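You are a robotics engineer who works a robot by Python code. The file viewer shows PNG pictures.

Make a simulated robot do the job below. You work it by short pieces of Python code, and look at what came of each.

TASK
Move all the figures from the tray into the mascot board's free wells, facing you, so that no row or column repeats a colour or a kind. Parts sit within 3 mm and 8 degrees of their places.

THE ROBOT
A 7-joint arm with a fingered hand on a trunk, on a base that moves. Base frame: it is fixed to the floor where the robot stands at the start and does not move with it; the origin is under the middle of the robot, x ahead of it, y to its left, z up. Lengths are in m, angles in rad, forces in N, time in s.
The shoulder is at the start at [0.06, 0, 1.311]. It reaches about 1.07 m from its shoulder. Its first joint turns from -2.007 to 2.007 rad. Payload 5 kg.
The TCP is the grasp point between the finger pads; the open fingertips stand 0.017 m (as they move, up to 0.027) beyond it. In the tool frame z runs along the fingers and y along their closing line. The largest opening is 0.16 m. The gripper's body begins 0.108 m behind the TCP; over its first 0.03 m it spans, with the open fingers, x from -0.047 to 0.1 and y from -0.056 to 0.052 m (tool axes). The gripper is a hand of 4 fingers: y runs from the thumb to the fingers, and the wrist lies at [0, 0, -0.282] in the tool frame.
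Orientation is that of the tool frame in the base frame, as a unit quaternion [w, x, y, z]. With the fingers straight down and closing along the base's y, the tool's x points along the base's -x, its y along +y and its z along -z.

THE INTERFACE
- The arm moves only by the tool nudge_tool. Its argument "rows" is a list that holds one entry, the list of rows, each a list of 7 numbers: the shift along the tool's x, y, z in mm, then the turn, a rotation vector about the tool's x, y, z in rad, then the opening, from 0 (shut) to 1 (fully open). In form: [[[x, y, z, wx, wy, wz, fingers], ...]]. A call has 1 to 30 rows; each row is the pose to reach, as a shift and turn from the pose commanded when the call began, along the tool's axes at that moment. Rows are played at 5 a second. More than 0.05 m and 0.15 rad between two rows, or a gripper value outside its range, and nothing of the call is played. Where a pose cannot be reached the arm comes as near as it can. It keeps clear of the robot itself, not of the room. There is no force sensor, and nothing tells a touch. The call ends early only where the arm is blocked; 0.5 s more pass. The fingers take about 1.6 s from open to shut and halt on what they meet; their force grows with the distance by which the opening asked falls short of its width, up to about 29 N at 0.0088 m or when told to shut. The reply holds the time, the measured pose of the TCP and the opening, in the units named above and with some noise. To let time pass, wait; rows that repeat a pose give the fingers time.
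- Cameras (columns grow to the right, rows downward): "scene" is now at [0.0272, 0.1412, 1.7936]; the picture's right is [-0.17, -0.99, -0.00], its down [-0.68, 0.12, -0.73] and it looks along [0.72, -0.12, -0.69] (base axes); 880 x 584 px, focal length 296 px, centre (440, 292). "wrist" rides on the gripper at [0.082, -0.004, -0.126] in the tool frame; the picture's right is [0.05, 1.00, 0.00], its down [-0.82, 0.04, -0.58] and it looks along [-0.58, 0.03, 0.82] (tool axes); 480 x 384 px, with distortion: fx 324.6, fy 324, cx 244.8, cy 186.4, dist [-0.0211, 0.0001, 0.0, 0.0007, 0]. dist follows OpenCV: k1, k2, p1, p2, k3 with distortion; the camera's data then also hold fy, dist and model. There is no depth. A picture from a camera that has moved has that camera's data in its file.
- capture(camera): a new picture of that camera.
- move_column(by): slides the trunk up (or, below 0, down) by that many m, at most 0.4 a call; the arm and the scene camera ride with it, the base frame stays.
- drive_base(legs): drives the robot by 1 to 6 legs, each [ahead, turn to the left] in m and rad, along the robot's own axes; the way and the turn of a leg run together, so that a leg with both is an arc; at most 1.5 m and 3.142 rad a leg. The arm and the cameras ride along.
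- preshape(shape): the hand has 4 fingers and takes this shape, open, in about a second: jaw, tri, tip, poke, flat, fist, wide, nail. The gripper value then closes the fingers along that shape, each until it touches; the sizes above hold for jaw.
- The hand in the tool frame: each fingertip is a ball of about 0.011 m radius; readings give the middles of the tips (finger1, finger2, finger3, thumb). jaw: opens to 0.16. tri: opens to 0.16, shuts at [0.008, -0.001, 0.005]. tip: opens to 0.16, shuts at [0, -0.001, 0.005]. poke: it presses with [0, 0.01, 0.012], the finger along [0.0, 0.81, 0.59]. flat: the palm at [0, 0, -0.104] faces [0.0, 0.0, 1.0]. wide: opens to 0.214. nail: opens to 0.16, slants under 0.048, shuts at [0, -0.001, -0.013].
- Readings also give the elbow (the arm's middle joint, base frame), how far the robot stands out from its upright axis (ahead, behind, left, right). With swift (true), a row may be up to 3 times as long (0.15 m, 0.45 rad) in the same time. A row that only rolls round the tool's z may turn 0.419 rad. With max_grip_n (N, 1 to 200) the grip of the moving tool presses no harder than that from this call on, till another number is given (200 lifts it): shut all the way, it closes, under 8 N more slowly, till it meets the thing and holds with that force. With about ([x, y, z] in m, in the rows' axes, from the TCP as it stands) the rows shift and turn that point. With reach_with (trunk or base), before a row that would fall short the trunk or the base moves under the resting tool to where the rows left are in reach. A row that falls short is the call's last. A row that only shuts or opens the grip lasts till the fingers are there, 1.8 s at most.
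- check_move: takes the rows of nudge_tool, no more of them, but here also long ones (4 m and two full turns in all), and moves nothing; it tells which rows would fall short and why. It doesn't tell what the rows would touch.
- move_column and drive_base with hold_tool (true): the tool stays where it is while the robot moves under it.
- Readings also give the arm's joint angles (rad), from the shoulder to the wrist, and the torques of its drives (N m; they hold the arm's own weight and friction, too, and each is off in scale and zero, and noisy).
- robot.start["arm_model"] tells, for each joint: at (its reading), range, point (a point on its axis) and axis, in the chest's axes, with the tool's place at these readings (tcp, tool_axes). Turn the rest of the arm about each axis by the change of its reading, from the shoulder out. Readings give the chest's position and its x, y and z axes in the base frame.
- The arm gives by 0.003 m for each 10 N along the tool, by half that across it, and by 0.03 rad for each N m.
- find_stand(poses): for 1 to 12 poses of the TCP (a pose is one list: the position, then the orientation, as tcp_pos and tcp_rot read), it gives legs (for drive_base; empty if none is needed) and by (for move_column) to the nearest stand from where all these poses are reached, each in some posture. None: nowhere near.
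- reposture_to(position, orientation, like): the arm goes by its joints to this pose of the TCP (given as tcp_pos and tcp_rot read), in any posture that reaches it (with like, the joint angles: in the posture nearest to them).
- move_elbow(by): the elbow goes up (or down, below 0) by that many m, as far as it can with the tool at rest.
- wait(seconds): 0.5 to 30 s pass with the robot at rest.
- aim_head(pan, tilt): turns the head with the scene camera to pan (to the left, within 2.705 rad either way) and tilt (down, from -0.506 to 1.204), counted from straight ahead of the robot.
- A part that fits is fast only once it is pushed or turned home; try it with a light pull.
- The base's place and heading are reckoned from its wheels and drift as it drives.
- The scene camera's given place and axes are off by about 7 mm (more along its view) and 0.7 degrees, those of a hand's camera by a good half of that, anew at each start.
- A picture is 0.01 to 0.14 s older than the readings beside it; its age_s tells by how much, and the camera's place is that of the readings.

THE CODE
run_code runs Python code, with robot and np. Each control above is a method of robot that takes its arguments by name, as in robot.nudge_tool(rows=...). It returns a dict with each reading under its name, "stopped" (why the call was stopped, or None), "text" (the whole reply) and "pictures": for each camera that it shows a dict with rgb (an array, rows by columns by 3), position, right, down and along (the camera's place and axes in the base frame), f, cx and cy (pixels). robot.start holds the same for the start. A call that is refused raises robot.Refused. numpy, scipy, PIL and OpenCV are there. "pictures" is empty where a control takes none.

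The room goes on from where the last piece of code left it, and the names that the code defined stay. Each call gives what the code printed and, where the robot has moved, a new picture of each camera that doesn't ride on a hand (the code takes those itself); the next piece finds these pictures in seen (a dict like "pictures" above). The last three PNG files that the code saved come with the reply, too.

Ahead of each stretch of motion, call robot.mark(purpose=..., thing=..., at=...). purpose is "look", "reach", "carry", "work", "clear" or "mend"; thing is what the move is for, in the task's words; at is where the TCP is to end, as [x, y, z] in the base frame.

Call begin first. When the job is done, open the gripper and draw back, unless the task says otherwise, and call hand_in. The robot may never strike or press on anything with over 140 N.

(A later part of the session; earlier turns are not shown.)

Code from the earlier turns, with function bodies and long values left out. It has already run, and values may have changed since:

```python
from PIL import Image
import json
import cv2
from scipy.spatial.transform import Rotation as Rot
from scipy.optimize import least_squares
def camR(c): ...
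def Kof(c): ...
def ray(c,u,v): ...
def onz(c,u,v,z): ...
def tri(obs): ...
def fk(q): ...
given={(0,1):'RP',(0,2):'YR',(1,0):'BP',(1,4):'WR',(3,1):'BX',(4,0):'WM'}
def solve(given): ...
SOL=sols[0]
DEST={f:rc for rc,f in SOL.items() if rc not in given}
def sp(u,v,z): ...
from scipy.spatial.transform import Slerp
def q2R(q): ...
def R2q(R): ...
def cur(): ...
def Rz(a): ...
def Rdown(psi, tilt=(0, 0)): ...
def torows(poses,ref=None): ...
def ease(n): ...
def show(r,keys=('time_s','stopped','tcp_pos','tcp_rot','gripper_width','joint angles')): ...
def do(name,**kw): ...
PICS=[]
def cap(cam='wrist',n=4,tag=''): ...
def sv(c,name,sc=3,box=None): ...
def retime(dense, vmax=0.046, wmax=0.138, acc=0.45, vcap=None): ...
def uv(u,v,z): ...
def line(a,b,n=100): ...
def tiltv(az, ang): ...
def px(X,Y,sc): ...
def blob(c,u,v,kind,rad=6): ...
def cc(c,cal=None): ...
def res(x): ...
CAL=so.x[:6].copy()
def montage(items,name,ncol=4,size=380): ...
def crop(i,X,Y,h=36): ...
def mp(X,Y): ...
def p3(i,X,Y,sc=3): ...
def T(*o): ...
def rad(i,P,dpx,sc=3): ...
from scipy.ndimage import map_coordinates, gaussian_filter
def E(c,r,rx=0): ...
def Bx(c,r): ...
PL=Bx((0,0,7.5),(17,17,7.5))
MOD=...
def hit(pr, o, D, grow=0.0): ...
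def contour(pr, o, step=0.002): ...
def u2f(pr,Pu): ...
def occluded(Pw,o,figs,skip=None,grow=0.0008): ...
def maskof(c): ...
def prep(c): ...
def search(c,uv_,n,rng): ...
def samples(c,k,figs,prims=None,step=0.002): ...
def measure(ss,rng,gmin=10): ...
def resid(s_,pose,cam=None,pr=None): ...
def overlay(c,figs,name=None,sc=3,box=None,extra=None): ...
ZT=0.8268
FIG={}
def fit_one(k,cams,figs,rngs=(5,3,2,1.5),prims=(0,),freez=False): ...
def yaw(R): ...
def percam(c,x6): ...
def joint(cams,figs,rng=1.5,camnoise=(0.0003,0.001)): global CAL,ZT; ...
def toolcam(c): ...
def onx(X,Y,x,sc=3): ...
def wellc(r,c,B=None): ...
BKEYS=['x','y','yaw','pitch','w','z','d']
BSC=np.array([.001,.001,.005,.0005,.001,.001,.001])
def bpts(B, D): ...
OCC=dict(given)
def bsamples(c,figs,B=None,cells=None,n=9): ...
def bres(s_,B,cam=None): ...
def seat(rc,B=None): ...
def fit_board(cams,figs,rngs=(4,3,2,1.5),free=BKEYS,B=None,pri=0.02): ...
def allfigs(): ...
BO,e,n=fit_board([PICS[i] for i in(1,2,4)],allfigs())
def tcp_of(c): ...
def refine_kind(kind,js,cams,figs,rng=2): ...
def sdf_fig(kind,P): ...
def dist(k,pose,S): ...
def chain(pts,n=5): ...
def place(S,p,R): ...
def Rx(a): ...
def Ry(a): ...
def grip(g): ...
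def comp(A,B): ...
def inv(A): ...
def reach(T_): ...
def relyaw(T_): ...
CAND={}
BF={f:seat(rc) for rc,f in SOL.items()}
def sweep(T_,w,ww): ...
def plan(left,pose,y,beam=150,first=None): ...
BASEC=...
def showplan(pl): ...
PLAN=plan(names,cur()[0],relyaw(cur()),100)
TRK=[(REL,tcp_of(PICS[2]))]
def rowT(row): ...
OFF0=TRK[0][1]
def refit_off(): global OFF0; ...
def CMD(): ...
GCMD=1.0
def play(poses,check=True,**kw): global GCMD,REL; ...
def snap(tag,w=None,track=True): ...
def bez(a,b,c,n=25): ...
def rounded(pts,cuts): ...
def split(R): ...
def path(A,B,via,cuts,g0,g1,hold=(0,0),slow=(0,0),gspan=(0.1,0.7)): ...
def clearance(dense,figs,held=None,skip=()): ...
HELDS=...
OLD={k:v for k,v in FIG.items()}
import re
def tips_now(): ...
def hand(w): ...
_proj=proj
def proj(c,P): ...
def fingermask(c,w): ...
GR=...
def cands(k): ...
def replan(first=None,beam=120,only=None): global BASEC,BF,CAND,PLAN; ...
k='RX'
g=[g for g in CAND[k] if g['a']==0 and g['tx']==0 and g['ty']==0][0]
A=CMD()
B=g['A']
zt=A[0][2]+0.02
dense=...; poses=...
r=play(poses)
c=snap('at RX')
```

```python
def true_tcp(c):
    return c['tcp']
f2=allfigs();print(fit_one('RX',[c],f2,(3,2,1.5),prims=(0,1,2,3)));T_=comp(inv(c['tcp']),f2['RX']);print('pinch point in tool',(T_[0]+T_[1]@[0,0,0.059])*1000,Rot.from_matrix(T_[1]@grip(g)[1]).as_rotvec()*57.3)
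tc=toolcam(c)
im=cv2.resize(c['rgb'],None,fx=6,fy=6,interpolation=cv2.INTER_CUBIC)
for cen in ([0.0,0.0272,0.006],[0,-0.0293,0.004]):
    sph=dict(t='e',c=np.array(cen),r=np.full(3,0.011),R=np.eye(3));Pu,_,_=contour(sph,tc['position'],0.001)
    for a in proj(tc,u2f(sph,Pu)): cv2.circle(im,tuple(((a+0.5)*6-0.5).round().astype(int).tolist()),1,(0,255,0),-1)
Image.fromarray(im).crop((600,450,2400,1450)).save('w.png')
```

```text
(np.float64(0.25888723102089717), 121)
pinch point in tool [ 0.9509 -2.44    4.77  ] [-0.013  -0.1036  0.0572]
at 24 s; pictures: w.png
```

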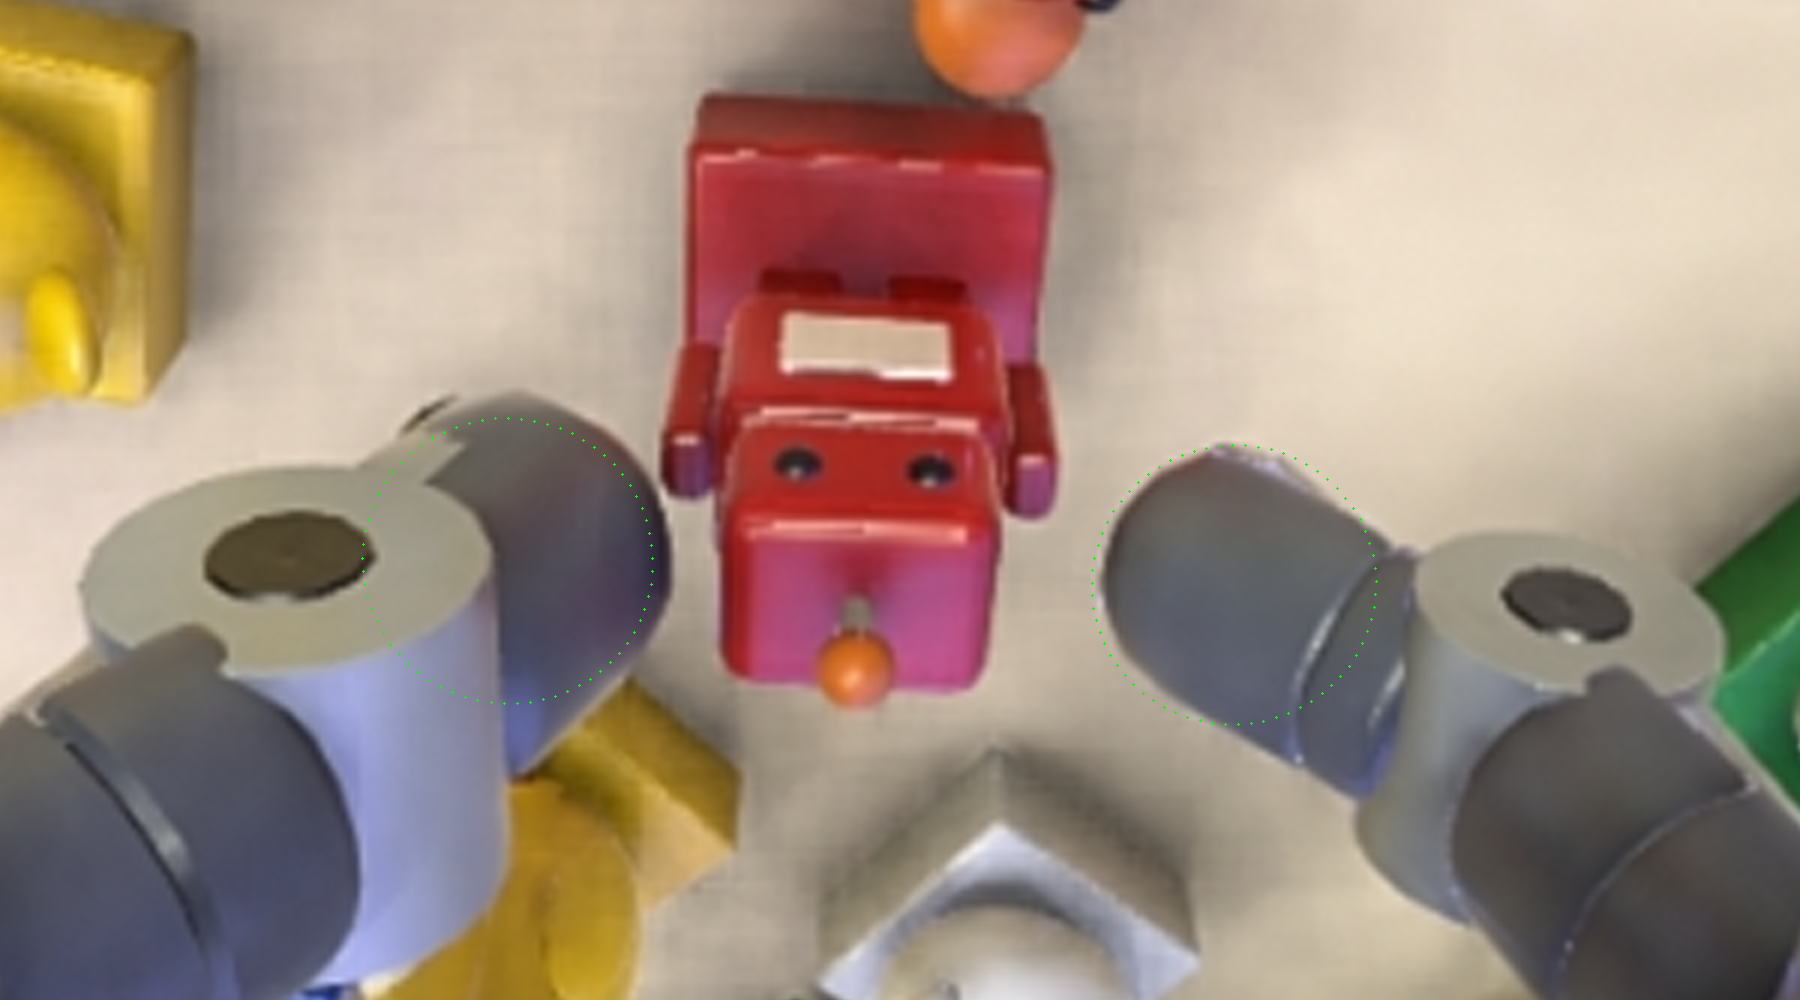

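```python
PINCH=np.array([0,0,0.005])
p,R=CMD();p2=p+R@[0.0009,-0.0024,0]
robot.mark(purpose='reach',thing='red robot figure',at=p2.tolist())
r=play([(p2,R,0.028/0.16),(p2,R,0.0)],max_grip_n=10);print(r['fingertips'])
c=snap('held RX');c['mask']=fingermask(c,0.019);overlay(c,allfigs(),'w.png',5,(130,50,370,260));print(tips_now())
```

```text
t 25.5 rows 2 width 0.0193 q [0.349, 1.18, 0.77, 1.183, -1.168, 1.267, -0.871] []
[[0.0302, 0.1094, -0.0026], [-0.0003, 0.0178, 0.007], [-0.0291, 0.1141, -0.0065], [0.0004, -0.0225, 0.0031]]
 pic 11 err mm [2.4 1.1 1.2] mrad [ 1.8 -7.2 -1.6]
[[ 0.0295  0.1098 -0.0022]
 [ 0.      0.0188  0.0068]
 [-0.03    0.1138 -0.0042]
 [-0.0006 -0.0212  0.0038]]
at 26 s; pictures: scene, w.png
```

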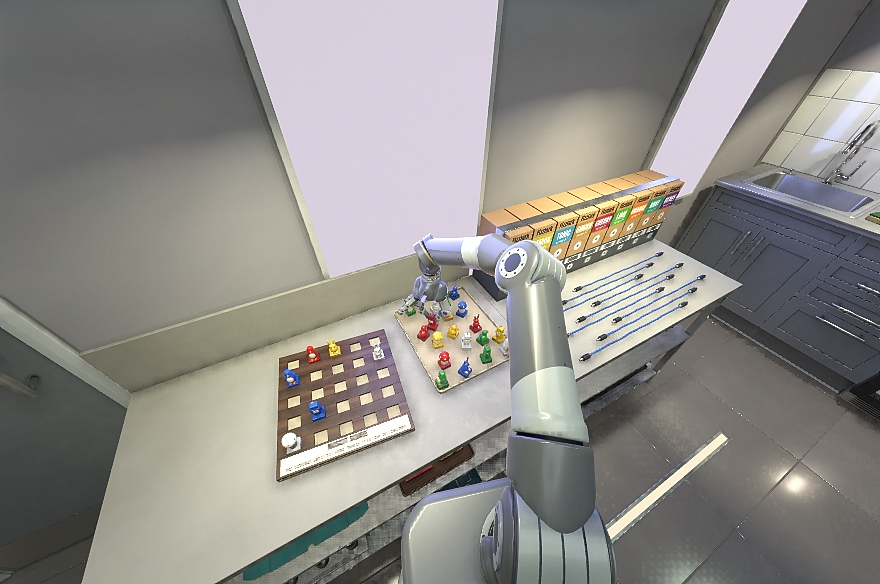

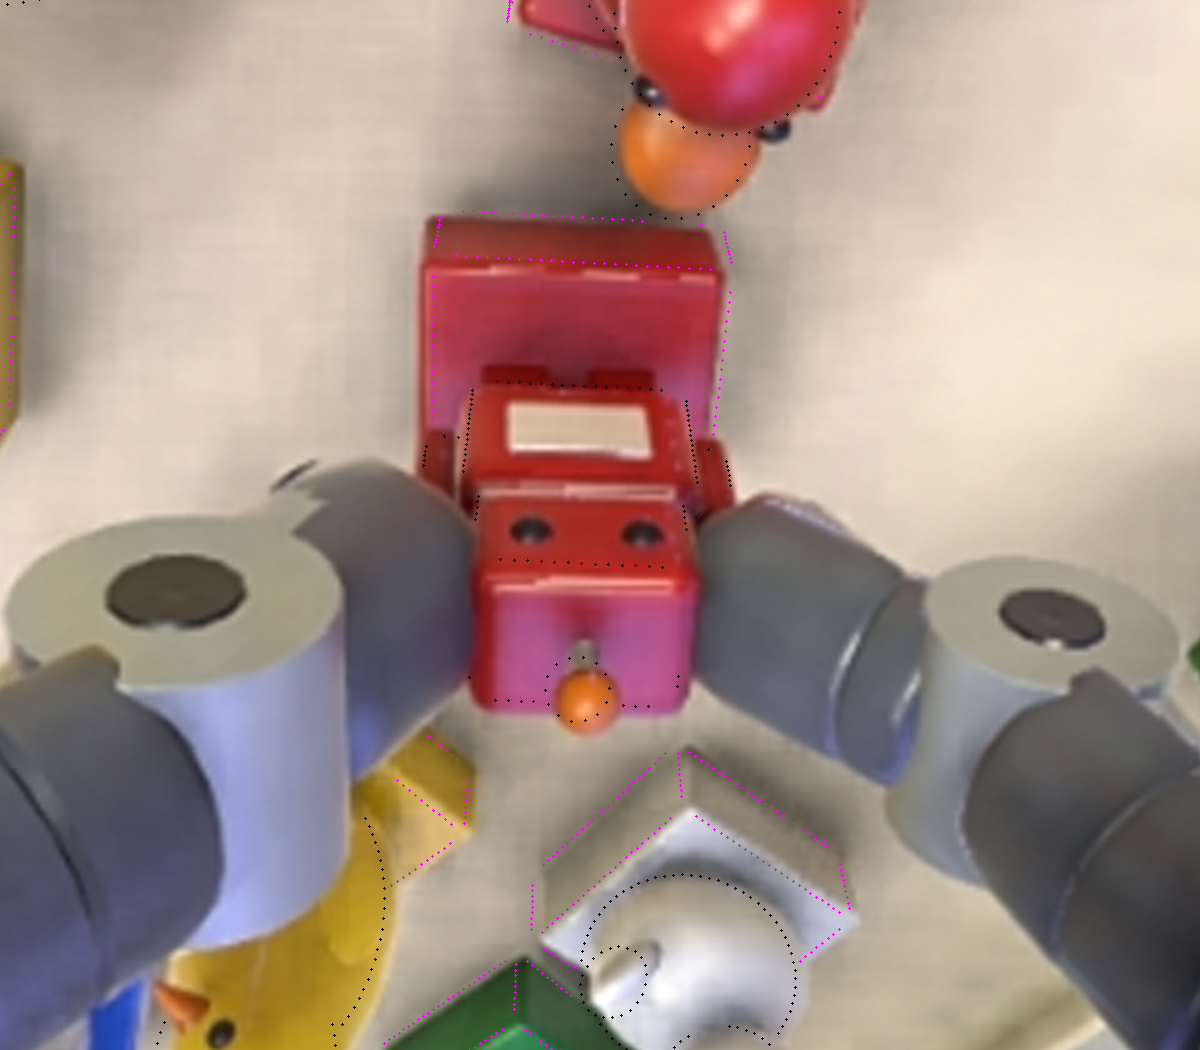

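```python
def setcam(c,pos,R):
    # copy of the picture with another (nominal) camera pose
    d=dict(c);d['position']=pos;d['right'],d['down'],d['along']=R.T;prep(c);d['sm']=c['sm'];return d
def register(c,figs,use,board=False,rngs=(4,2.5,1.5),sig=(0.0008,0.004)):
    # refine the picture's camera pose against things that stand still; prior from the readings
    c.setdefault('raw',(np.array(c['position']),camR(c)));p0,R0=c['raw'];x=np.zeros(6)
    piv=p0+R0@[0,0,0.1]
    def mk(x):
        Q=Rot.from_rotvec(x[3:]*0.001).as_matrix();return setcam(c,piv+Q@(p0-piv)+x[:3]*0.001,Q@R0)
    for rng in rngs:
        c1=mk(x);ss=measure([s_ for k in use for s_ in samples(c1,k,figs,(0,))],rng);sb=bsamples(c1,figs) if board else None
        if sb: measure([sb],rng,20)
        def f(x):
            c2=cc(mk(x));return np.concatenate([resid(s_,figs[s_['k']],c2) for s_ in ss]+([bres(sb,BO,c2)] if sb else [])+[np.zeros(1)])
        def rho(x):
            r=f(x);sc=rng/4;return np.r_[np.sign(r)*sc*np.sqrt(np.log1p((r/sc)**2)),x*0.001/np.repeat(sig,3)*0.5]
        x=least_squares(rho,x).x
    c1=mk(x);c['position'],c['right'],c['down'],c['along']=c1['position'],c1['right'],c1['down'],c1['along'];c['tcp']=tcp_of(c);r=f(x)
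    return x,round(float(np.median(np.abs(r[r!=0]))),2) if (r!=0).any() else None,int((r!=0).sum())
BODY={'X':(1,2,3),'P':(1,2),'D':(1,2),'R':(1,2,3,4),'M':(2,)}
def fit_hand(c,k,H0,pinch,figs,rngs=(5,3,2,1.5),sig=(0.0015,0.0015,0.0008,0.06),bw=0.35):
    # H0: figure in the tool frame (prior). Turns are about the pinch point.
    x=np.zeros(6);pc=H0[0]+H0[1]@pinch;figs=dict(figs);c2=cc(c)
    def mk(x):
        R=Rot.from_rotvec(x[3:]*0.02).as_matrix()@H0[1];return pc+x[:3]*0.001-R@pinch,R
    sg=np.array([*sig[:3],sig[3],sig[3],sig[3]])/np.repeat([0.001,0.02],3)
    for rng in rngs:
        figs[k]=comp(c['tcp'],mk(x));ss=measure(samples(c,k,figs,(0,)+BODY[k[1]],0.0012),rng)
        def f(x):
            T_=comp(c['tcp'],mk(x));return np.concatenate([resid(s_,T_,c2)*(1 if s_['j']==0 else bw) for s_ in ss])
        def rho(x):
            r=f(x);sc=rng/4;return np.r_[np.sign(r)*sc*np.sqrt(np.log1p((r/sc)**2)),x/sg*0.6]
        x=least_squares(rho,x).x
    r=f(x);print(' hand fit: shift',np.round(x[:3],2),'turn deg',np.round(np.degrees(x[3:]*0.02),1),'med',round(float(np.median(np.abs(r[r!=0]))),2),'n',int((r!=0).sum()))
    return mk(x)
for i in(7,10,11): print(i,register(PICS[i],allfigs(),[j for j in FIG if j not in('RX','GM')]))
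fit_one('RX',[PICS[7],PICS[10]],FIG,(2,1.5));print(FIG['RX'][0],np.degrees(yaw(FIG['RX'][1])))
refine_kind('X',(1,2,3),[PICS[i] for i in(4,5,6,7,10)],FIG)
for i in(10,11):
    f2=allfigs();fit_one('GM',[PICS[i]],f2,(4,3,2,1.5));print('GM',(f2['GM'][0]-FIG['GM'][0])*1000,np.degrees(yaw(f2['GM'][1])-yaw(FIG['GM'][1])))
c=PICS[11];H0=comp(inv(c['tcp']),FIG['RX']);print(H0[0]+H0[1]@[0,0,0.059])
H=fit_hand(c,'RX',H0,np.array([0,0,0.059]),allfigs())
overlay(c,{**allfigs(),'RX':comp(c['tcp'],H)},'w.png',4,(130,50,480,260))
```

```text
7 (array([-0.2283, -0.7823, -0.0505, -0.6855,  3.5734,  0.285 ]), 0.11, 215)
10 (array([-0.7817, -0.7888,  0.3402,  3.1235,  0.7248, -1.1957]), 0.11, 424)
11 (array([-0.6186, -1.1907,  0.1743,  2.7517,  1.544 , -1.6405]), 0.12, 418)
[ 0.8169 -0.4013  0.8248] 120.85060489897931
X 1 [-0.4235  0.     39.2406] [ 7.5038 11.3172 11.7722]
X 2 [ 0.0114  0.     57.8428] [7.6676 9.9242 6.9   ]
X 3 [-0.1015  0.     73.5504] [2.9315 2.8514 2.5391]
GM [0.1359 0.3115 0.    ] -0.8711185361998058
GM [-3.283  -1.5163  0.    ] -0.20740281860848625
[-0.0002 -0.001   0.0063]
 hand fit: shift [-0.61  0.07 -1.84] turn deg [2.1 0.4 0.8] med 0.08 n 184
at 26 s; pictures: w.png
```

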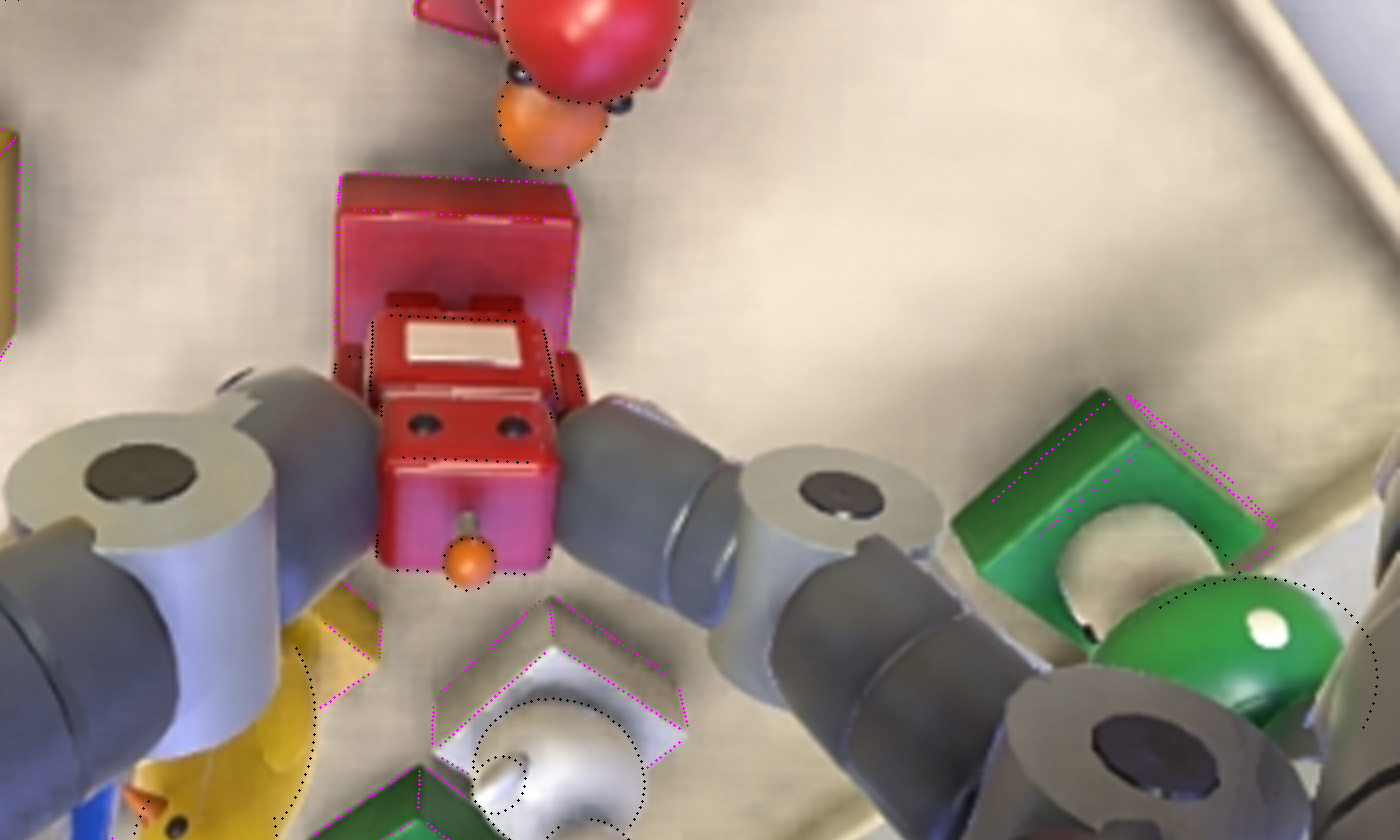

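```python
c=PICS[10];H10=comp(inv(c['tcp']),FIG['RX']);fit_hand(c,'RX',H10,np.array([0,0,0.059]),allfigs(),sig=(0.002,0.002,0.003,0.06));fit_hand(c,'RX',H10,np.array([0,0,0.059]),allfigs(),sig=(0.002,0.002,0.003,0.06),bw=0.0)
c=PICS[11];Hg=comp(inv(c['tcp']),(FIG['GM'][0]+[-0.004,-0.002,0],FIG['GM'][1]));Hg2=fit_hand(c,'GM',Hg,np.array([0,0,0.0]),allfigs(),rngs=(8,6,4,3,2),sig=(0.005,0.005,0.002,0.15),bw=0.8)
G_=comp(c['tcp'],Hg2);print(G_[0]-FIG['GM'][0],np.degrees(np.arccos(G_[1][2,2])),G_[1][:,2])
overlay(c,{**allfigs(),'GM':G_,'RX':comp(c['tcp'],H)},'w.png',6,(330,120,480,260))
```

```text
hand fit: shift [ 1.25 -0.14 -2.62] turn deg [ 0.  -0.3  0.1] med 0.16 n 212
 hand fit: shift [ 0.15  0.17 -2.62] turn deg [ 0.4  1.  -0.2] med 0.13 n 98
 hand fit: shift [-0.35  0.26 -0.32] turn deg [ 0.9 -0.7  1. ] med 0.32 n 141
[-0.0036 -0.0022  0.0003] 1.1172318266537287 [0.0068 0.0183 0.9998]
at 26 s; pictures: w.png
```

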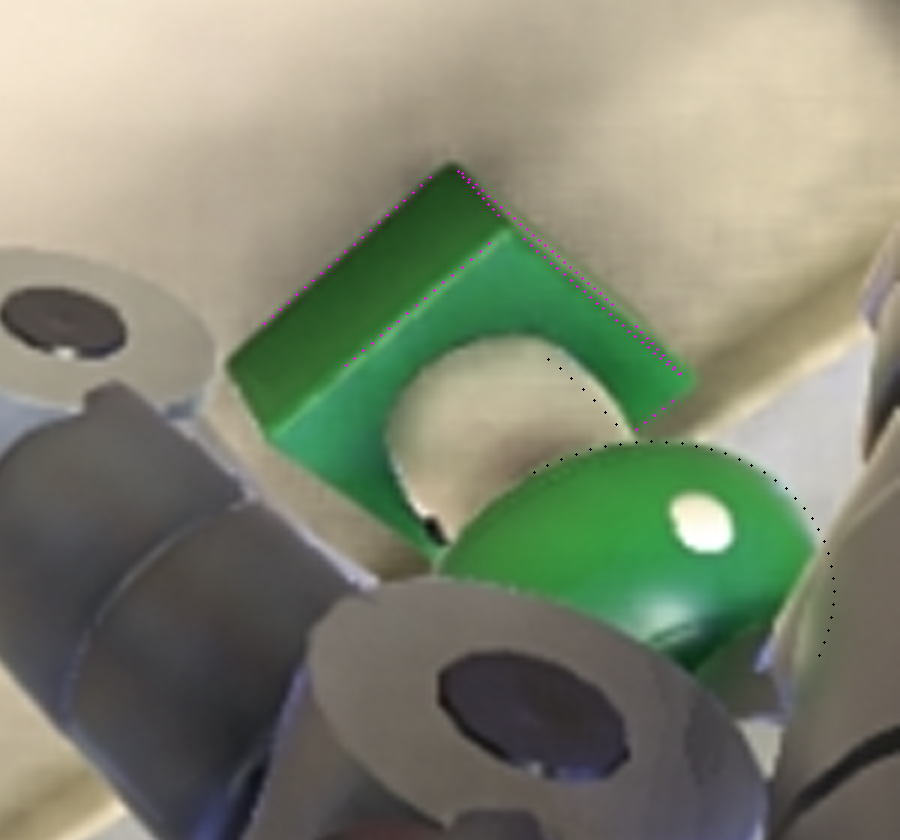

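```python
FIG['GM']=(np.r_[G_[0][:2],ZT],FIG['GM'][1]);fit_one('GM',[PICS[11]],FIG,(2,1.5))
_contour=contour
def contour(pr,o,step=0.002):
    Pu,Tu,F=_contour(pr,o,step)
    if pr['t']=='e': return np.c_[Pu,np.zeros((len(Pu),3))],np.c_[Tu,np.zeros((len(Pu),3))],F
    out=np.where(Tu>0,0,Pu)/np.sqrt(2);v=o-(Pu*pr['r']+pr['c']);n=np.cross(Tu,v);n/=np.linalg.norm(n,axis=1)[:,None];n*=np.sign((n*out).sum(1))[:,None]
    N=np.where(F[:,None]>0,n,out)
    return np.c_[Pu,N],np.c_[Tu,np.zeros((len(Pu),3))],F
def u2f(pr,Pu):
    b=pr.get('b',0.0);return (Pu[:,:3]*(pr['r']-b)+b*Pu[:,3:])@pr['R'].T+pr['c']
PB=0.0
def measure(ss,rng,gmin=10):
    for s_ in ss:
        d,g=search(s_['c'],s_['a'],s_['n'],rng);m=s_['a']+d[:,None]*s_['n'];s_['m']=m
        L=prep(s_['c']);f=lambda q:sum(w*map_coordinates(L[...,k],[q[:,1],q[:,0]],order=1,mode='nearest') for k,w in enumerate((1/3,1/3,1/3)))
        a,b=f(m+1.7*s_['n']),f(m-1.7*s_['n']);s_['sg']=(a-b)/(a+b+1e-6)*2
        s_['w']=np.clip((g-gmin)/25,0,1)*np.where(s_['F']>0,1,0.3)
    return ss
def resid(s_,pose,cam=None,pr=None,pb=None):
    t,R=pose;pr=pr or MOD[s_['k'][1]][s_['j']];pb=PB if pb is None else pb
    return (((proj(cam or cc(s_['c']),u2f(pr,s_['Pu'])@R.T+t)-s_['m'])*s_['n']).sum(1)-pb*s_['sg'])*s_['w']
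def bres(s_,B,cam=None,pb=None):
    pb=PB if pb is None else pb
    return (((proj(cam or cc(s_['c']),bpts(B,s_['D']))-s_['m'])*s_['n']).sum(1)-pb*s_['sg'])*s_['w']
PL['b']=0.0008;PL['r']=np.array([0.0169,0.0169,0.0075]);PL['c']=np.array([0,0,0.0075])
for j in(1,2): MOD['X'][j]['b']=0.0015
# static things seen in each picture: (picture id, {object id: figure name})
OBJ={k:FIG[k] for k in FIG};OBJ['RX0']=OLD['RX'];OBJ['GM0']=OLD['GM']
base=[k for k in FIG if k not in('RX','GM')]
VIEWS={1:base+['RX0','GM0'],2:base+['RX0','GM0'],4:base+['RX0','GM0'],5:base+['RX0','GM0'],6:base+['RX0','GM0'],7:base+['RX','GM0'],10:base+['RX','GM0'],11:base+['GM']}
VOCC={i:dict(given) for i in VIEWS};VHELD={11:('RX',H)}
def joint2(rng=1.5,sig=(0.0006,0.003),fixpl=False):
    global CAL,ZT,PB,BO,OCC
    ids=list(VIEWS);cs=[PICS[i] for i in ids];ks=list(OBJ);ss=[];sb=[];occ0=OCC
    for n,c in enumerate(cs):
        c.setdefault('raw',(np.array(c['position']),camR(c)));OCC=VOCC[c['id']]
        figs={**{f:seat(rc) for rc,f in OCC.items()},**{k:OBJ[k] for k in VIEWS[c['id']]}}
        if c['id'] in VHELD: figs[VHELD[c['id']][0]]=comp(tcp_of(c),VHELD[c['id']][1])
        for k in VIEWS[c['id']]:
            for s_ in samples(c,k,figs,(0,)): s_['ci']=n;ss.append(s_)
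        b=bsamples(c,figs)
        if b: b['ci']=n;sb.append(b)
    OCC=occ0;measure(ss,rng);measure(sb,rng,20)
    nb=11;nc=nb+7;no=nc+6*len(cs);N=no+3*len(ks)
    def unpack(x):
        cal=CAL+x[:6]*0.001;pr=dict(PL);pr['r']=PL['r']+np.array([x[6],x[6],x[7]])*0.001;pr['c']=np.array([0,0,pr['r'][2]]);pr['b']=PL['b']+x[9]*0.001
        B={k:BO[k]+x[nb+i]*BSC[i] for i,k in enumerate(BKEYS)};cn=[];dev=[]
        for i,c in enumerate(cs):
            y=x[nc+6*i:nc+6*i+6]*0.001;R=Rot.from_rotvec(y[3:]).as_matrix()@camR(c);c1=setcam(c,c['position']+y[:3],R);cn.append(c1)
            t0_=tcp_of(setcam(c,*c['raw']));t1=tcp_of(c1);dev.append(np.r_[t1[0]-t0_[0],Rot.from_matrix(t1[1]@t0_[1].T).as_rotvec()])
        ps={k:(OBJ[k][0]+np.array([x[no+3*j],x[no+3*j+1],x[8]])*0.001,Rz(x[no+3*j+2]*0.03)@OBJ[k][1]) for j,k in enumerate(ks)}
        return cal,pr,B,cn,dev,ps,PB+x[10]
    def f(x):
        cal,pr,B,cn,dev,ps,pb=unpack(x);c2=[cc(c,cal) for c in cn]
        return np.concatenate([resid(s_,ps[s_['k']],c2[s_['ci']],pr,pb) for s_ in ss]+[bres(s_,B,c2[s_['ci']],pb) for s_ in sb]+[d/np.repeat(sig,3)*0.25 for d in dev]+[cal/[.004,.004,.004,.007,.007,.007]*0.25,x[[6,7,9,10]]*(100 if fixpl else 0.01)])
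    M=len(f(np.zeros(N)));S=np.zeros((M,N),bool);o=0
    for s_ in ss:
        n=len(s_['w']);i=s_['ci'];j=ks.index(s_['k']);S[o:o+n,:nb]=1;S[o:o+n,nc+6*i:nc+6*i+6]=1;S[o:o+n,no+3*j:no+3*j+3]=1;o+=n
    for s_ in sb:
        n=len(s_['w']);i=s_['ci'];S[o:o+n,:nc]=1;S[o:o+n,nc+6*i:nc+6*i+6]=1;o+=n
    for i in range(len(cs)): S[o:o+6,nc+6*i:nc+6*i+6]=1;o+=6
    S[o:,:nb]=1
    from scipy.optimize._numdiff import approx_derivative, group_columns
    from scipy.sparse import csr_matrix
    Ssp=csr_matrix(S);gr=group_columns(Ssp);x=np.zeros(N);nd=M-10-6*len(cs)
    for it in range(4):
        r=f(x);J=approx_derivative(f,x,'2-point',abs_step=1e-3,f0=r,sparsity=(Ssp,gr)).toarray();w=np.ones(M);w[:nd]=1/(1+(r[:nd]/0.35)**2)
        Hs=J.T@(J*w[:,None])+1e-4*np.eye(N);x=x-np.linalg.solve(Hs,J.T@(w*r))
    cal,pr,B,cn,dev,ps,pb=unpack(x);CAL=cal;PL.update(pr);BO=B;PB=pb;OBJ.update(ps);ZT=ps[ks[0]][0][2]
    for c,c1 in zip(cs,cn):
        for a in('position','right','down','along'): c[a]=c1[a]
        c['tcp']=tcp_of(c)
    sd=np.sqrt(np.diag(np.linalg.inv(Hs)))*0.25
    print('cal',CAL*1000,'plinth',PL['r']*2000,'bevel %.2f pb %.3f ZT %.4f med %.3f'%(PL['b']*1000,PB,ZT,np.median(np.abs(r[:nd][r[:nd]!=0]))),{k:round(float(v),5) for k,v in BO.items()})
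    return np.array(dev)*1000,sd[:nc]
for it in range(3): dev,sd=joint2()
print(dev,sd)
for k in FIG: FIG[k]=OBJ[k]
c=PICS[10];H10=comp(inv(c['tcp']),FIG['RX']);_=fit_hand(c,'RX',H10,np.array([0,0,0.059]),allfigs(),sig=(0.002,0.002,0.003,0.06),bw=0.0)
```

```text
code18:24: RuntimeWarning: invalid value encountered in divide
  D=np.array(D,float);Pw=bpts(B,D);a=proj(c2,Pw);tg=proj(c2,bpts(B,np.array(D2,float)))-a;tg/=np.linalg.norm(tg,axis=1)[:,None];nn=np.c_[-tg[:,1],tg[:,0]]
cal [-1.8492  0.2958  2.3728  6.5008  3.7494 -8.286 ] plinth [33.6127 33.6127 15.466 ] bevel 0.70 pb 0.146 ZT 0.8243 med 0.091 {'x': 0.78188, 'y': -0.02595, 'yaw': -0.27322, 'pitch': 0.0679, 'w': 0.03492, 'z': 0.83996, 'd': 0.00695}
cal [-1.8707  0.3117  2.3381  6.4496  3.8559 -8.3028] plinth [33.5988 33.5988 15.5409] bevel 0.70 pb 0.151 ZT 0.8243 med 0.090 {'x': 0.78189, 'y': -0.02579, 'yaw': -0.27319, 'pitch': 0.06792, 'w': 0.03491, 'z': 0.83994, 'd': 0.007}
cal [-1.8524  0.3052  2.3564  6.4599  3.8139 -8.3237] plinth [33.6002 33.6002 15.5572] bevel 0.71 pb 0.153 ZT 0.8243 med 0.090 {'x': 0.78189, 'y': -0.02583, 'yaw': -0.27323, 'pitch': 0.06792, 'w': 0.0349, 'z': 0.83996, 'd': 0.00701}
[[-0.6576 -0.0868  0.1629  1.2597  0.6558 -0.3229]
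 [ 0.4121 -0.0843  0.1999 -0.1509 -0.488  -0.6489]
 [ 0.22    0.5672 -0.0449 -0.2294 -0.1361  0.0634]
 [ 0.0595 -0.062   0.3553 -0.9534 -0.9419  0.669 ]
 [ 0.6586  0.1596 -0.6428 -1.6277  3.1576  2.5296]
 [-0.291  -0.2086  0.0572  0.5089 -0.7829  0.342 ]
 [-0.2545  0.0665 -0.135   0.8827 -0.1777 -0.2661]
 [-0.1471 -0.3517  0.0473  2.4895  0.7534 -0.8203]] [0.3928 1.0895 1.7392 1.0594 1.4431 1.8425 0.0282 0.0257 2.1149 0.0532 0.0137 0.8691 0.7568 0.3824 0.2257 0.0945 2.1161 0.0835]
 hand fit: shift [ 0.09 -0.18 -1.45] turn deg [-0.1  0.5 -0.2] med 0.11 n 100
at 26 s; pictures: none, as the robot has not moved
```

```python
IDLE_SHUT=(0.110,-0.0026)
def hand(w,shut=False):
    h=w/2
    f=chain([(0,h+0.0105,0.006,0.011),(0,h+0.028,-0.014,0.0125),(0,0.060+0.5*(h-0.019),-0.052,0.015),(0,0.045,-0.105,0.015)],6)
    t=chain([(0,-h-0.0127,0.004,0.0127),(0,-h-0.028,-0.017,0.0138),(0,-0.066-0.5*(h-0.020),-0.052,0.018),(0,-0.045,-0.105,0.018)],6)
    iy,iz=IDLE_SHUT if shut else (0.1255,-0.015)
    i=[chain([(sx*0.03,iy,iz,0.012),(sx*0.03,0.045,-0.105,0.014)],14) for sx in(-1,1)]
    return np.vstack([f,t]+i)
def clearance(dense,figs,held=None,skip=()):
    best=(0.03,None,None)
    for i in range(0,len(dense),3 if len(dense)>60 else 1):
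        p,R,g=dense[i];S=place(hand(held[2],True) if held else hand(g*0.16),p,R)
        if held: S=np.vstack([S,place(HELDS,*comp((p,R),held[1]))])
        for j,T_ in figs.items():
            if j in skip or np.linalg.norm(T_[0][:2]-p[:2])>0.2: continue
            d=dist(j,T_,S)
            if d<best[0]: best=(round(d,4),j,i)
    return best
HW=0.0168
def inwell(rc,cn,off,zlow,th,B=None):
    # figure pose: leaning by th on both axes toward corner cn (signs, figure frame); that corner lies off beyond its centred place and zlow over the rim
    t,R=seat(rc,B);B=B or BO;cn=np.array(cn,float);Q=Rot.from_rotvec([-cn[1]*th,cn[0]*th,0]).as_matrix()
    corner=t+R@np.r_[cn*(HW+off),B['d']+zlow];return corner-R@Q@np.r_[cn*HW,0],R@Q
TH=np.radians(4.5)
c=PICS[11];H=fit_hand(c,'RX',comp(inv(c['tcp']),FIG['RX']),np.array([0,0,0.059]),allfigs())
TRK[:]=[(rel,PICS[i]['tcp']) for (rel,_),i in zip(TRK,(2,4,5,6,7,10,11))];refit_off()
for (rel,m),i in zip(TRK,(2,4,5,6,7,10,11)):
    c_=comp(OFF0,rel);print(i,(m[0]-c_[0])*1000,Rot.from_matrix(m[1]@c_[1].T).as_rotvec()*1000)
k='RX';rc=DEST[k];ty=H[1].T@[0,1,0];cn=(1,-np.sign(ty[1]));print('corner',cn)
A=CMD();B=comp(inwell(rc,cn,-0.0012,0.008,TH),inv(H));zt=max(A[0][2],B[0][2])+0.10
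poses,dense=path(A,B,[np.r_[A[0][:2],zt],np.r_[B[0][:2],zt]],[(0.045,0.08),(0.08,0.05)],0,0,hold=(0.05,0.03),slow=(0.008,0.007))
oth={j:v for j,v in allfigs().items() if j!=k}
print(len(poses),clearance(dense,oth,(k,H,0.0194)),clearance(dense,oth,(k,H,0.0194),skip=('GM',)))
robot.mark(purpose='carry',thing='red robot figure',at=comp(seat(rc),inv(H))[0].tolist())
r=play(poses);print(r['fingertips']);FIG.pop(k);c=snap('hover RX');c['mask']=fingermask(c,0.019);print(tips_now())
overlay(c,{**allfigs(),k:comp(c['tcp'],H)},'w.png',3,None,bpts(BO,bsamples(c,{k:comp(c['tcp'],H)})['D']))
```

```text
hand fit: shift [-0.74  0.09 -2.15] turn deg [1.9 0.6 0.6] med 0.12 n 187
2 [-0.566  -0.34    0.1194] [-0.8163  0.1073  0.2896]
4 [-1.2234  0.3845  0.8484] [3.8061 4.0892 1.7703]
5 [-1.2672  0.0062  0.2167] [-3.3546 -0.3375  2.0812]
6 [ 0.34   -0.8779 -0.9638] [-2.4078  3.1881 -0.3801]
7 [ 0.4137  1.1974 -0.7079] [ 2.0494 -2.9227 -3.1272]
10 [ 0.3929 -0.3894 -0.4851] [1.4176 1.7028 4.8022]
11 [1.1078 0.277  1.1651] [ 3.3478 -5.7182 -2.5783]
corner (1, np.float64(1.0))
15 (-0.0053, 'GM', 0) (0.0108, 'RD', 0)
t 29.1 rows 15 width 0.0183 q [0.459, 0.756, 0.995, 2.281, -1.302, 0.661, -0.543] []
[[0.0302, 0.0956, 0.0043], [0.0003, 0.0168, 0.0059], [-0.0301, 0.1021, 0.0026], [0.0004, -0.0225, 0.0031]]
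 pic 12 err mm [1.  0.8 0.8] mrad [ 1.9  4.1 -2.2]
[[ 0.03    0.0946  0.0045]
 [-0.0002  0.0164  0.0059]
 [-0.0297  0.1021  0.0026]
 [ 0.0007 -0.0222  0.0033]]
at 29 s; pictures: scene, w.png
```

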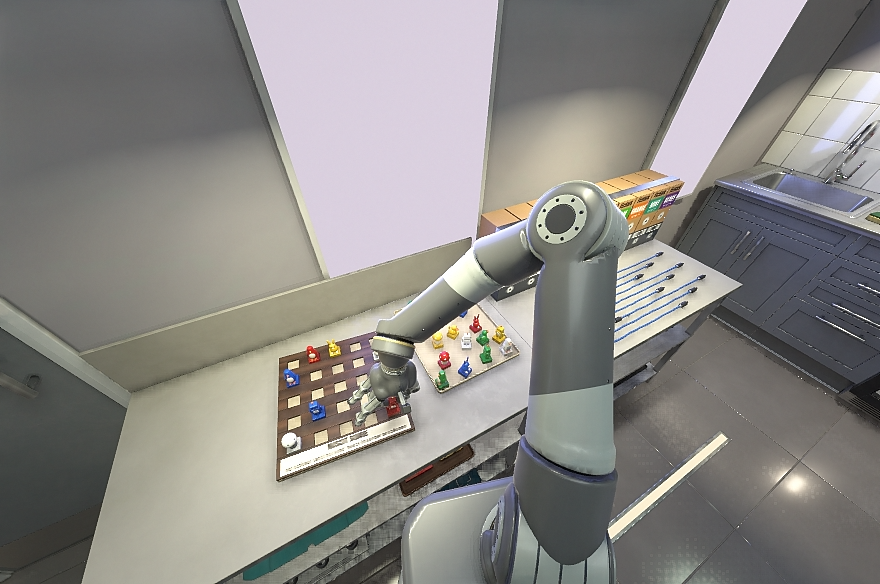

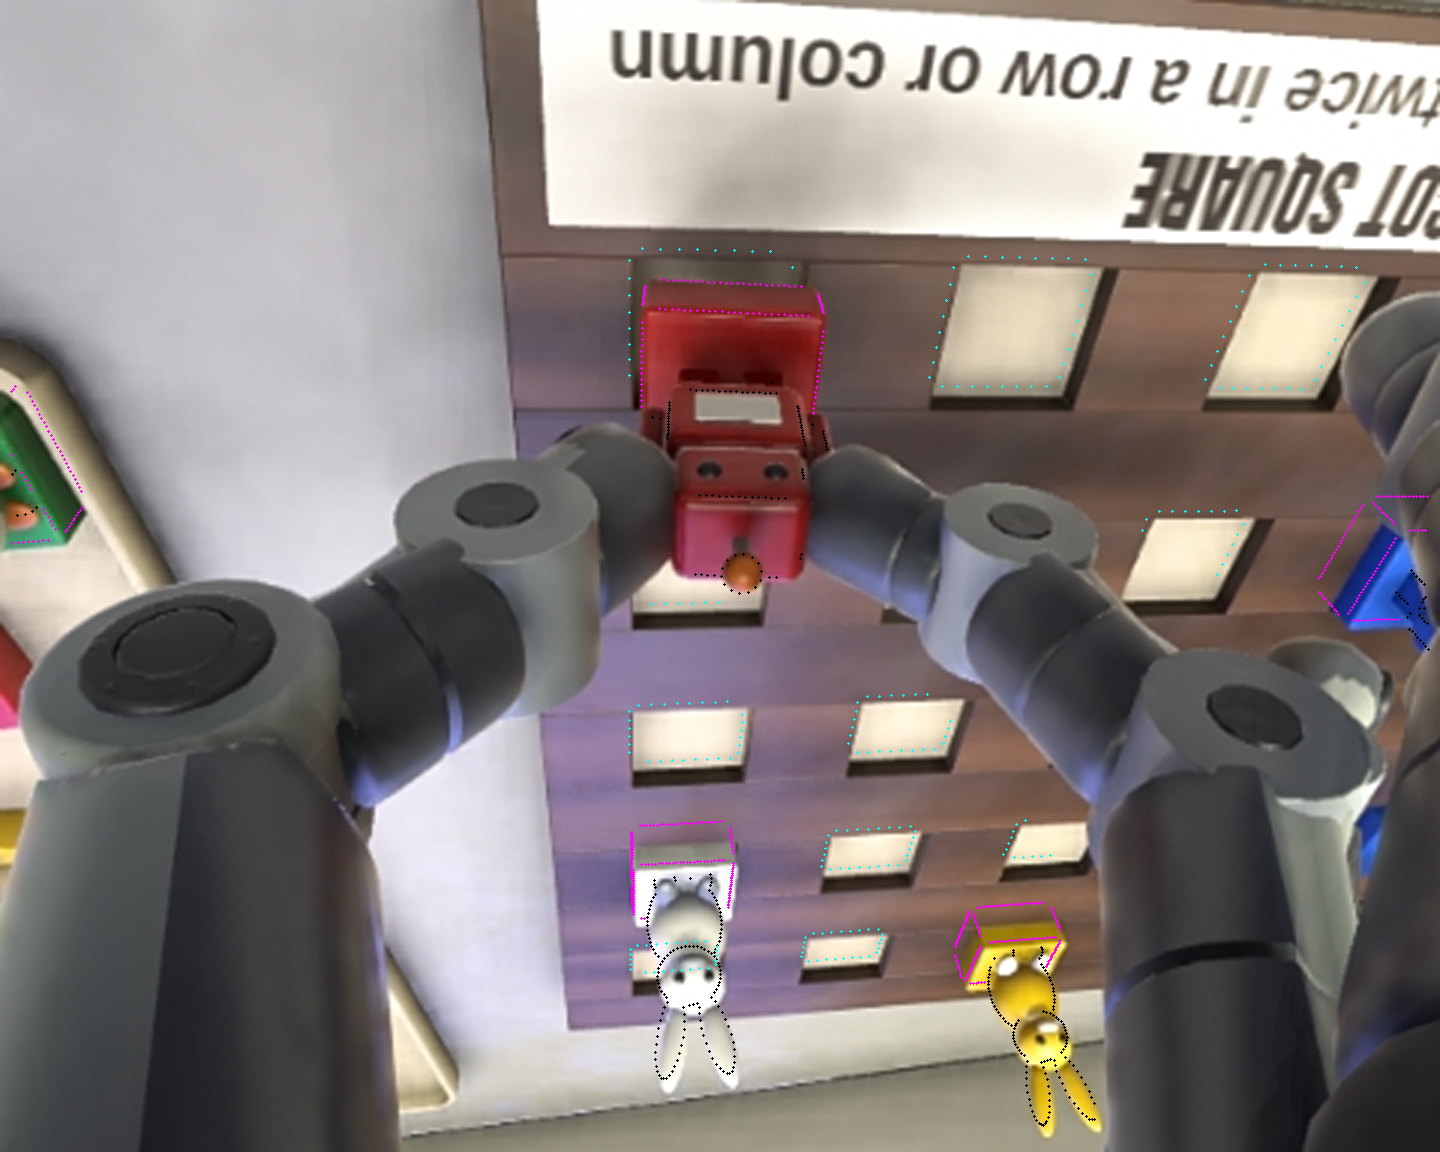

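```python
def fingermask(c,w,idle=None):
    tc=toolcam(c);S=hand(w);S=S[np.abs(S[:,0])<0.001];S=np.vstack([S,(S[1:]+S[:-1])[np.sign(S[1:,1])==np.sign(S[:-1,1])]/2])
    tp=np.array(c['st']['fingertips'])
    S=np.vstack([S]+[chain([(*tp[i],0.0135),(tp[i][0],0.045,-0.105,0.017)],20) for i in(0,2)])
    yy,xx=np.mgrid[0:384,0:480];D=np.stack([(xx-tc['cx'])/tc['f'],(yy-tc['cy'])/tc['fy'],np.ones(xx.shape)],-1)@camR(tc).T;D/=np.linalg.norm(D,axis=2)[...,None]
    m=np.zeros((384,480),bool)
    for s_ in S:
        v=s_[:3]-tc['position'];rr=s_[3]*(1.03 if s_[2]>-0.005 else 1.25)+0.0012;m|=(v@v-(D@v)**2)<rr*rr
    return m.astype(np.uint8)
np.seterr(invalid='ignore',divide='ignore')
c=PICS[12];c['mask']=fingermask(c,0.018)
figs={**allfigs(),k:comp(c['tcp'],H)}
B1,e,n=fit_board([c],figs,rngs=(6,4,3,2,1.5),free=['x','y','yaw','z']);print(B1,e,n)
print(register(c,figs,[],board=True,rngs=(6,4,3,2,1.5),sig=(0.002,0.006)))
VIEWS[12]=[];VOCC[12]=dict(OCC);VHELD[12]=(k,H)
for it in range(3): dev,sd=joint2()
print(dev,sd)
for j in FIG: FIG[j]=OBJ[j]
H2=fit_hand(c,k,H,np.array([0,0,0.059]),allfigs())
def rel_well(F,rc,cn=None):
    T_=comp(inv(seat(rc)),F);cs=np.array([[a*HW,b*HW,0] for a,b in((1,1),(1,-1),(-1,-1),(-1,1))])@T_[1].T+T_[0]
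    print(' in well frame: centre mm',np.round(T_[0]*1000,2),'rot deg',np.round(np.degrees(Rot.from_matrix(T_[1]).as_rotvec()),2),'corner heights over rim',np.round((cs[:,2]-BO['d'])*1000,1));return T_
rel_well(comp(c['tcp'],H2),rc);rel_well(inwell(rc,cn,-0.0012,0.008,TH),rc)
figs={**allfigs(),k:comp(c['tcp'],H2)};overlay(c,figs,'w.png',5,(160,60,480,300),bpts(BO,bsamples(c,figs)['D']))
```

```text
{'x': np.float64(0.7833288116334326), 'y': np.float64(-0.02519543403783674), 'yaw': np.float64(-0.27328528416908504), 'pitch': np.float64(0.06791626194052564), 'w': np.float64(0.034902896921915005), 'z': np.float64(0.8418279641092714), 'd': np.float64(0.007005970310344199)} 0.10083006486545351 213
(array([-1.3697, -0.5263, -1.4656, -1.3039,  1.4981,  0.189 ]), 0.09, 201)
cal [-1.8191  0.9047  1.6079  6.5257  2.9893 -7.4366] plinth [33.5792 33.5792 15.5419] bevel 0.72 pb 0.139 ZT 0.8256 med 0.090 {'x': 0.78244, 'y': -0.02606, 'yaw': -0.27454, 'pitch': 0.06788, 'w': 0.03499, 'z': 0.84125, 'd': 0.00694}
cal [-1.8121  0.8989  1.6178  6.529   2.9689 -7.4434] plinth [33.5779 33.5779 15.5424] bevel 0.72 pb 0.138 ZT 0.8256 med 0.090 {'x': 0.78246, 'y': -0.02603, 'yaw': -0.27454, 'pitch': 0.06788, 'w': 0.035, 'z': 0.84122, 'd': 0.00694}
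cal [-1.8151  0.9014  1.6103  6.5276  2.9821 -7.4441] plinth [33.5774 33.5774 15.5388] bevel 0.72 pb 0.137 ZT 0.8256 med 0.090 {'x': 0.78245, 'y': -0.02603, 'yaw': -0.27453, 'pitch': 0.06788, 'w': 0.035, 'z': 0.84123, 'd': 0.00693}
[[-0.6379  0.2634  0.1714  1.5229  0.7116 -0.4038]
 [ 0.4646  0.2735  0.2341  0.1838 -0.4364 -0.6606]
 [ 0.0554  0.7234  0.0768  0.0329 -0.0134 -0.0225]
 [ 0.3587 -0.2946  0.5655 -1.419  -0.8285  0.4335]
 [ 0.9279  0.0892 -0.484  -1.6847  2.9806  2.432 ]
 [-0.1761 -0.3072  0.2543  0.6004 -0.9828  0.2361]
 [-0.1391  0.042   0.0742  0.9137 -0.342  -0.3281]
 [-0.018  -0.3661  0.2392  2.3722  0.6323 -0.9411]
 [-0.8354 -0.4236 -1.1316 -1.0613  1.5226  0.4309]] [0.3846 1.0668 1.7129 0.9997 1.3585 1.6903 0.0257 0.025  2.0646 0.053  0.0126 0.7872 0.6199 0.3502 0.1956 0.0722 2.0626 0.0706]
 hand fit: shift [-0.57  0.04 -1.15] turn deg [ 0.1  0.5 -0.1] med 0.08 n 167
 in well frame: centre mm [-0.26 -1.04 17.09] rot deg [-4.33  3.68  0.12] corner heights over rim [ 7.8 10.3 12.5 10. ]
 in well frame: centre mm [-1.1  -1.1  17.57] rot deg [-4.5  4.5  0. ] corner heights over rim [ 8.  10.6 13.3 10.6]
at 29 s; pictures: w.png
```

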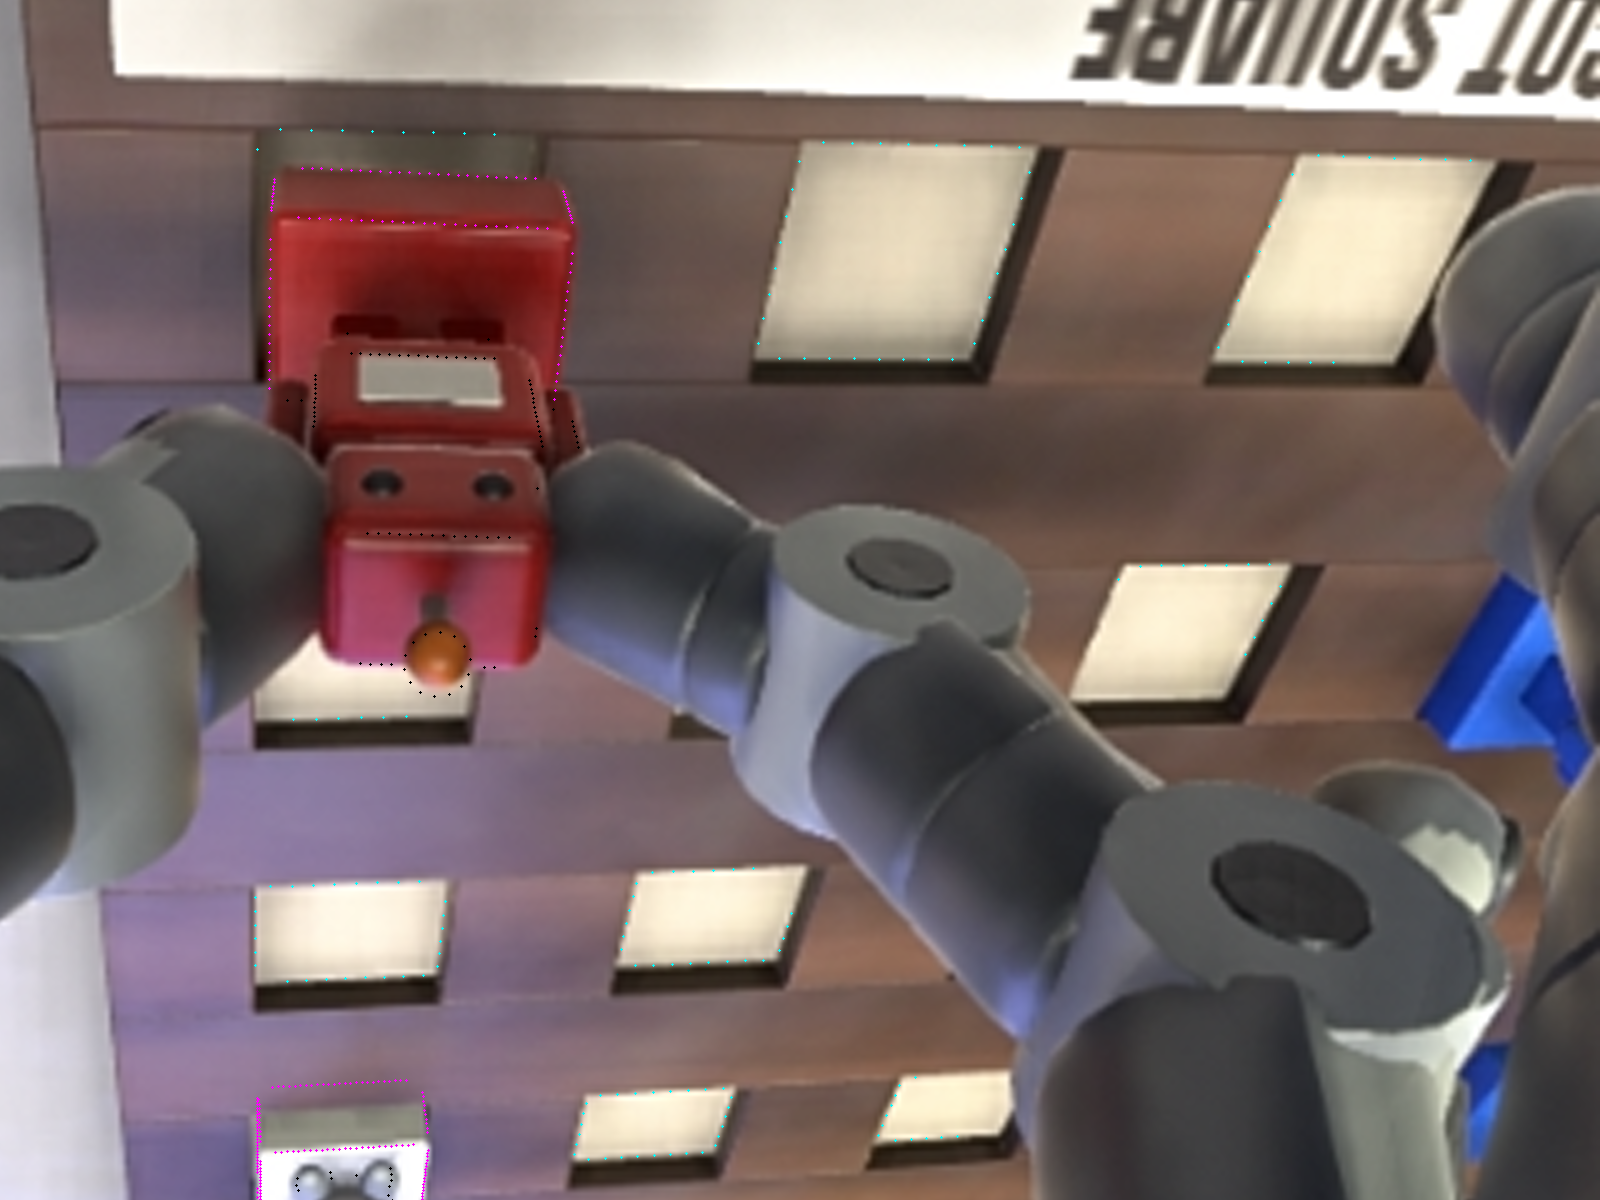

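```python
def debias(c,Hf,b):
    # push the fitted figure away from the camera along the ray to its plinth
    o=toolcam(c)['position'];d=Hf[0]+Hf[1]@[0,0,0.015]-o;return Hf[0]+b*d/np.linalg.norm(d),Hf[1]
def cmd_for(c,F,Hh):
    T_=comp(F,inv(Hh));m=c['tcp'];q=c['cmd'];dR=T_[1]@m[1].T
    # same world change of the plinth, applied to the commanded pose
    R=dR@q[1];return q[0]+q[1]@Hh[0]+(F[0]-(m[0]+m[1]@Hh[0]))-R@Hh[0],R
def blend(F0,F1,e):
    return F0[0]+(F1[0]-F0[0])*e,Slerp([0,1],Rot.from_matrix([F0[1],F1[1]]))(e).as_matrix()
Hh=debias(c,H2,0.0015);rel_well(comp(c['tcp'],Hh),rc)
Fs=[inwell(rc,cn,-0.0011,0.003,TH),inwell(rc,cn,-0.001,-0.0005,TH),inwell(rc,cn,-0.0009,-0.0018,TH),inwell(rc,cn,0.0,-0.0022,TH),inwell(rc,cn,0.0007,-0.0025,TH)]
poses=[(*cmd_for(c,F,Hh),0.0) for F in Fs]
r=play(poses,check=False);print(r['fingertips']);c12=c
c=snap('corner RX');c['mask']=fingermask(c,0.018);figs={**allfigs(),k:comp(c['tcp'],Hh)}
print(register(c,figs,[],board=True));H3=fit_hand(c,k,H2,np.array([0,0,0.059]),allfigs());rel_well(comp(c['tcp'],debias(c,H3,0.0015)),rc);rel_well(comp(c['tcp'],Hh),rc);rel_well(Fs[-1],rc)
sv(c,'w.png',10,(190,65,300,175))
```

```text
in well frame: centre mm [-1.   -1.22 15.8 ] rot deg [-4.33  3.68  0.12] corner heights over rim [ 6.5  9.1 11.2  8.7]
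t 30.4 rows 5 width 0.018 q [0.44, 0.749, 0.956, 2.304, -1.356, 0.607, -0.469] []
[[0.0302, 0.0956, 0.0043], [0.0003, 0.0168, 0.0059], [-0.0301, 0.1021, 0.0026], [0.001, -0.022, 0.0034]]
 pic 13 err mm [ 1.5 -1.1 -0.6] mrad [-0.8 -2.3  0.1]
(array([-0.7618,  0.8956,  0.1769, -0.8531,  1.9532,  0.0492]), 0.09, 197)
 hand fit: shift [ 0.29  0.16 -0.17] turn deg [-0.6 -0.3 -0.1] med 0.08 n 162
 in well frame: centre mm [-0.27  0.57  7.16] rot deg [-5.08  5.15  0.22] corner heights over rim [-2.8  0.2  3.2  0.3]
 in well frame: centre mm [-0.28  1.34  6.92] rot deg [-4.46  4.86  0.13] corner heights over rim [-2.7 -0.1  2.7  0.1]
 in well frame: centre mm [0.8  0.8  7.07] rot deg [-4.5  4.5  0. ] corner heights over rim [-2.5  0.1  2.8  0.1]
at 30 s; pictures: scene, w.png
```

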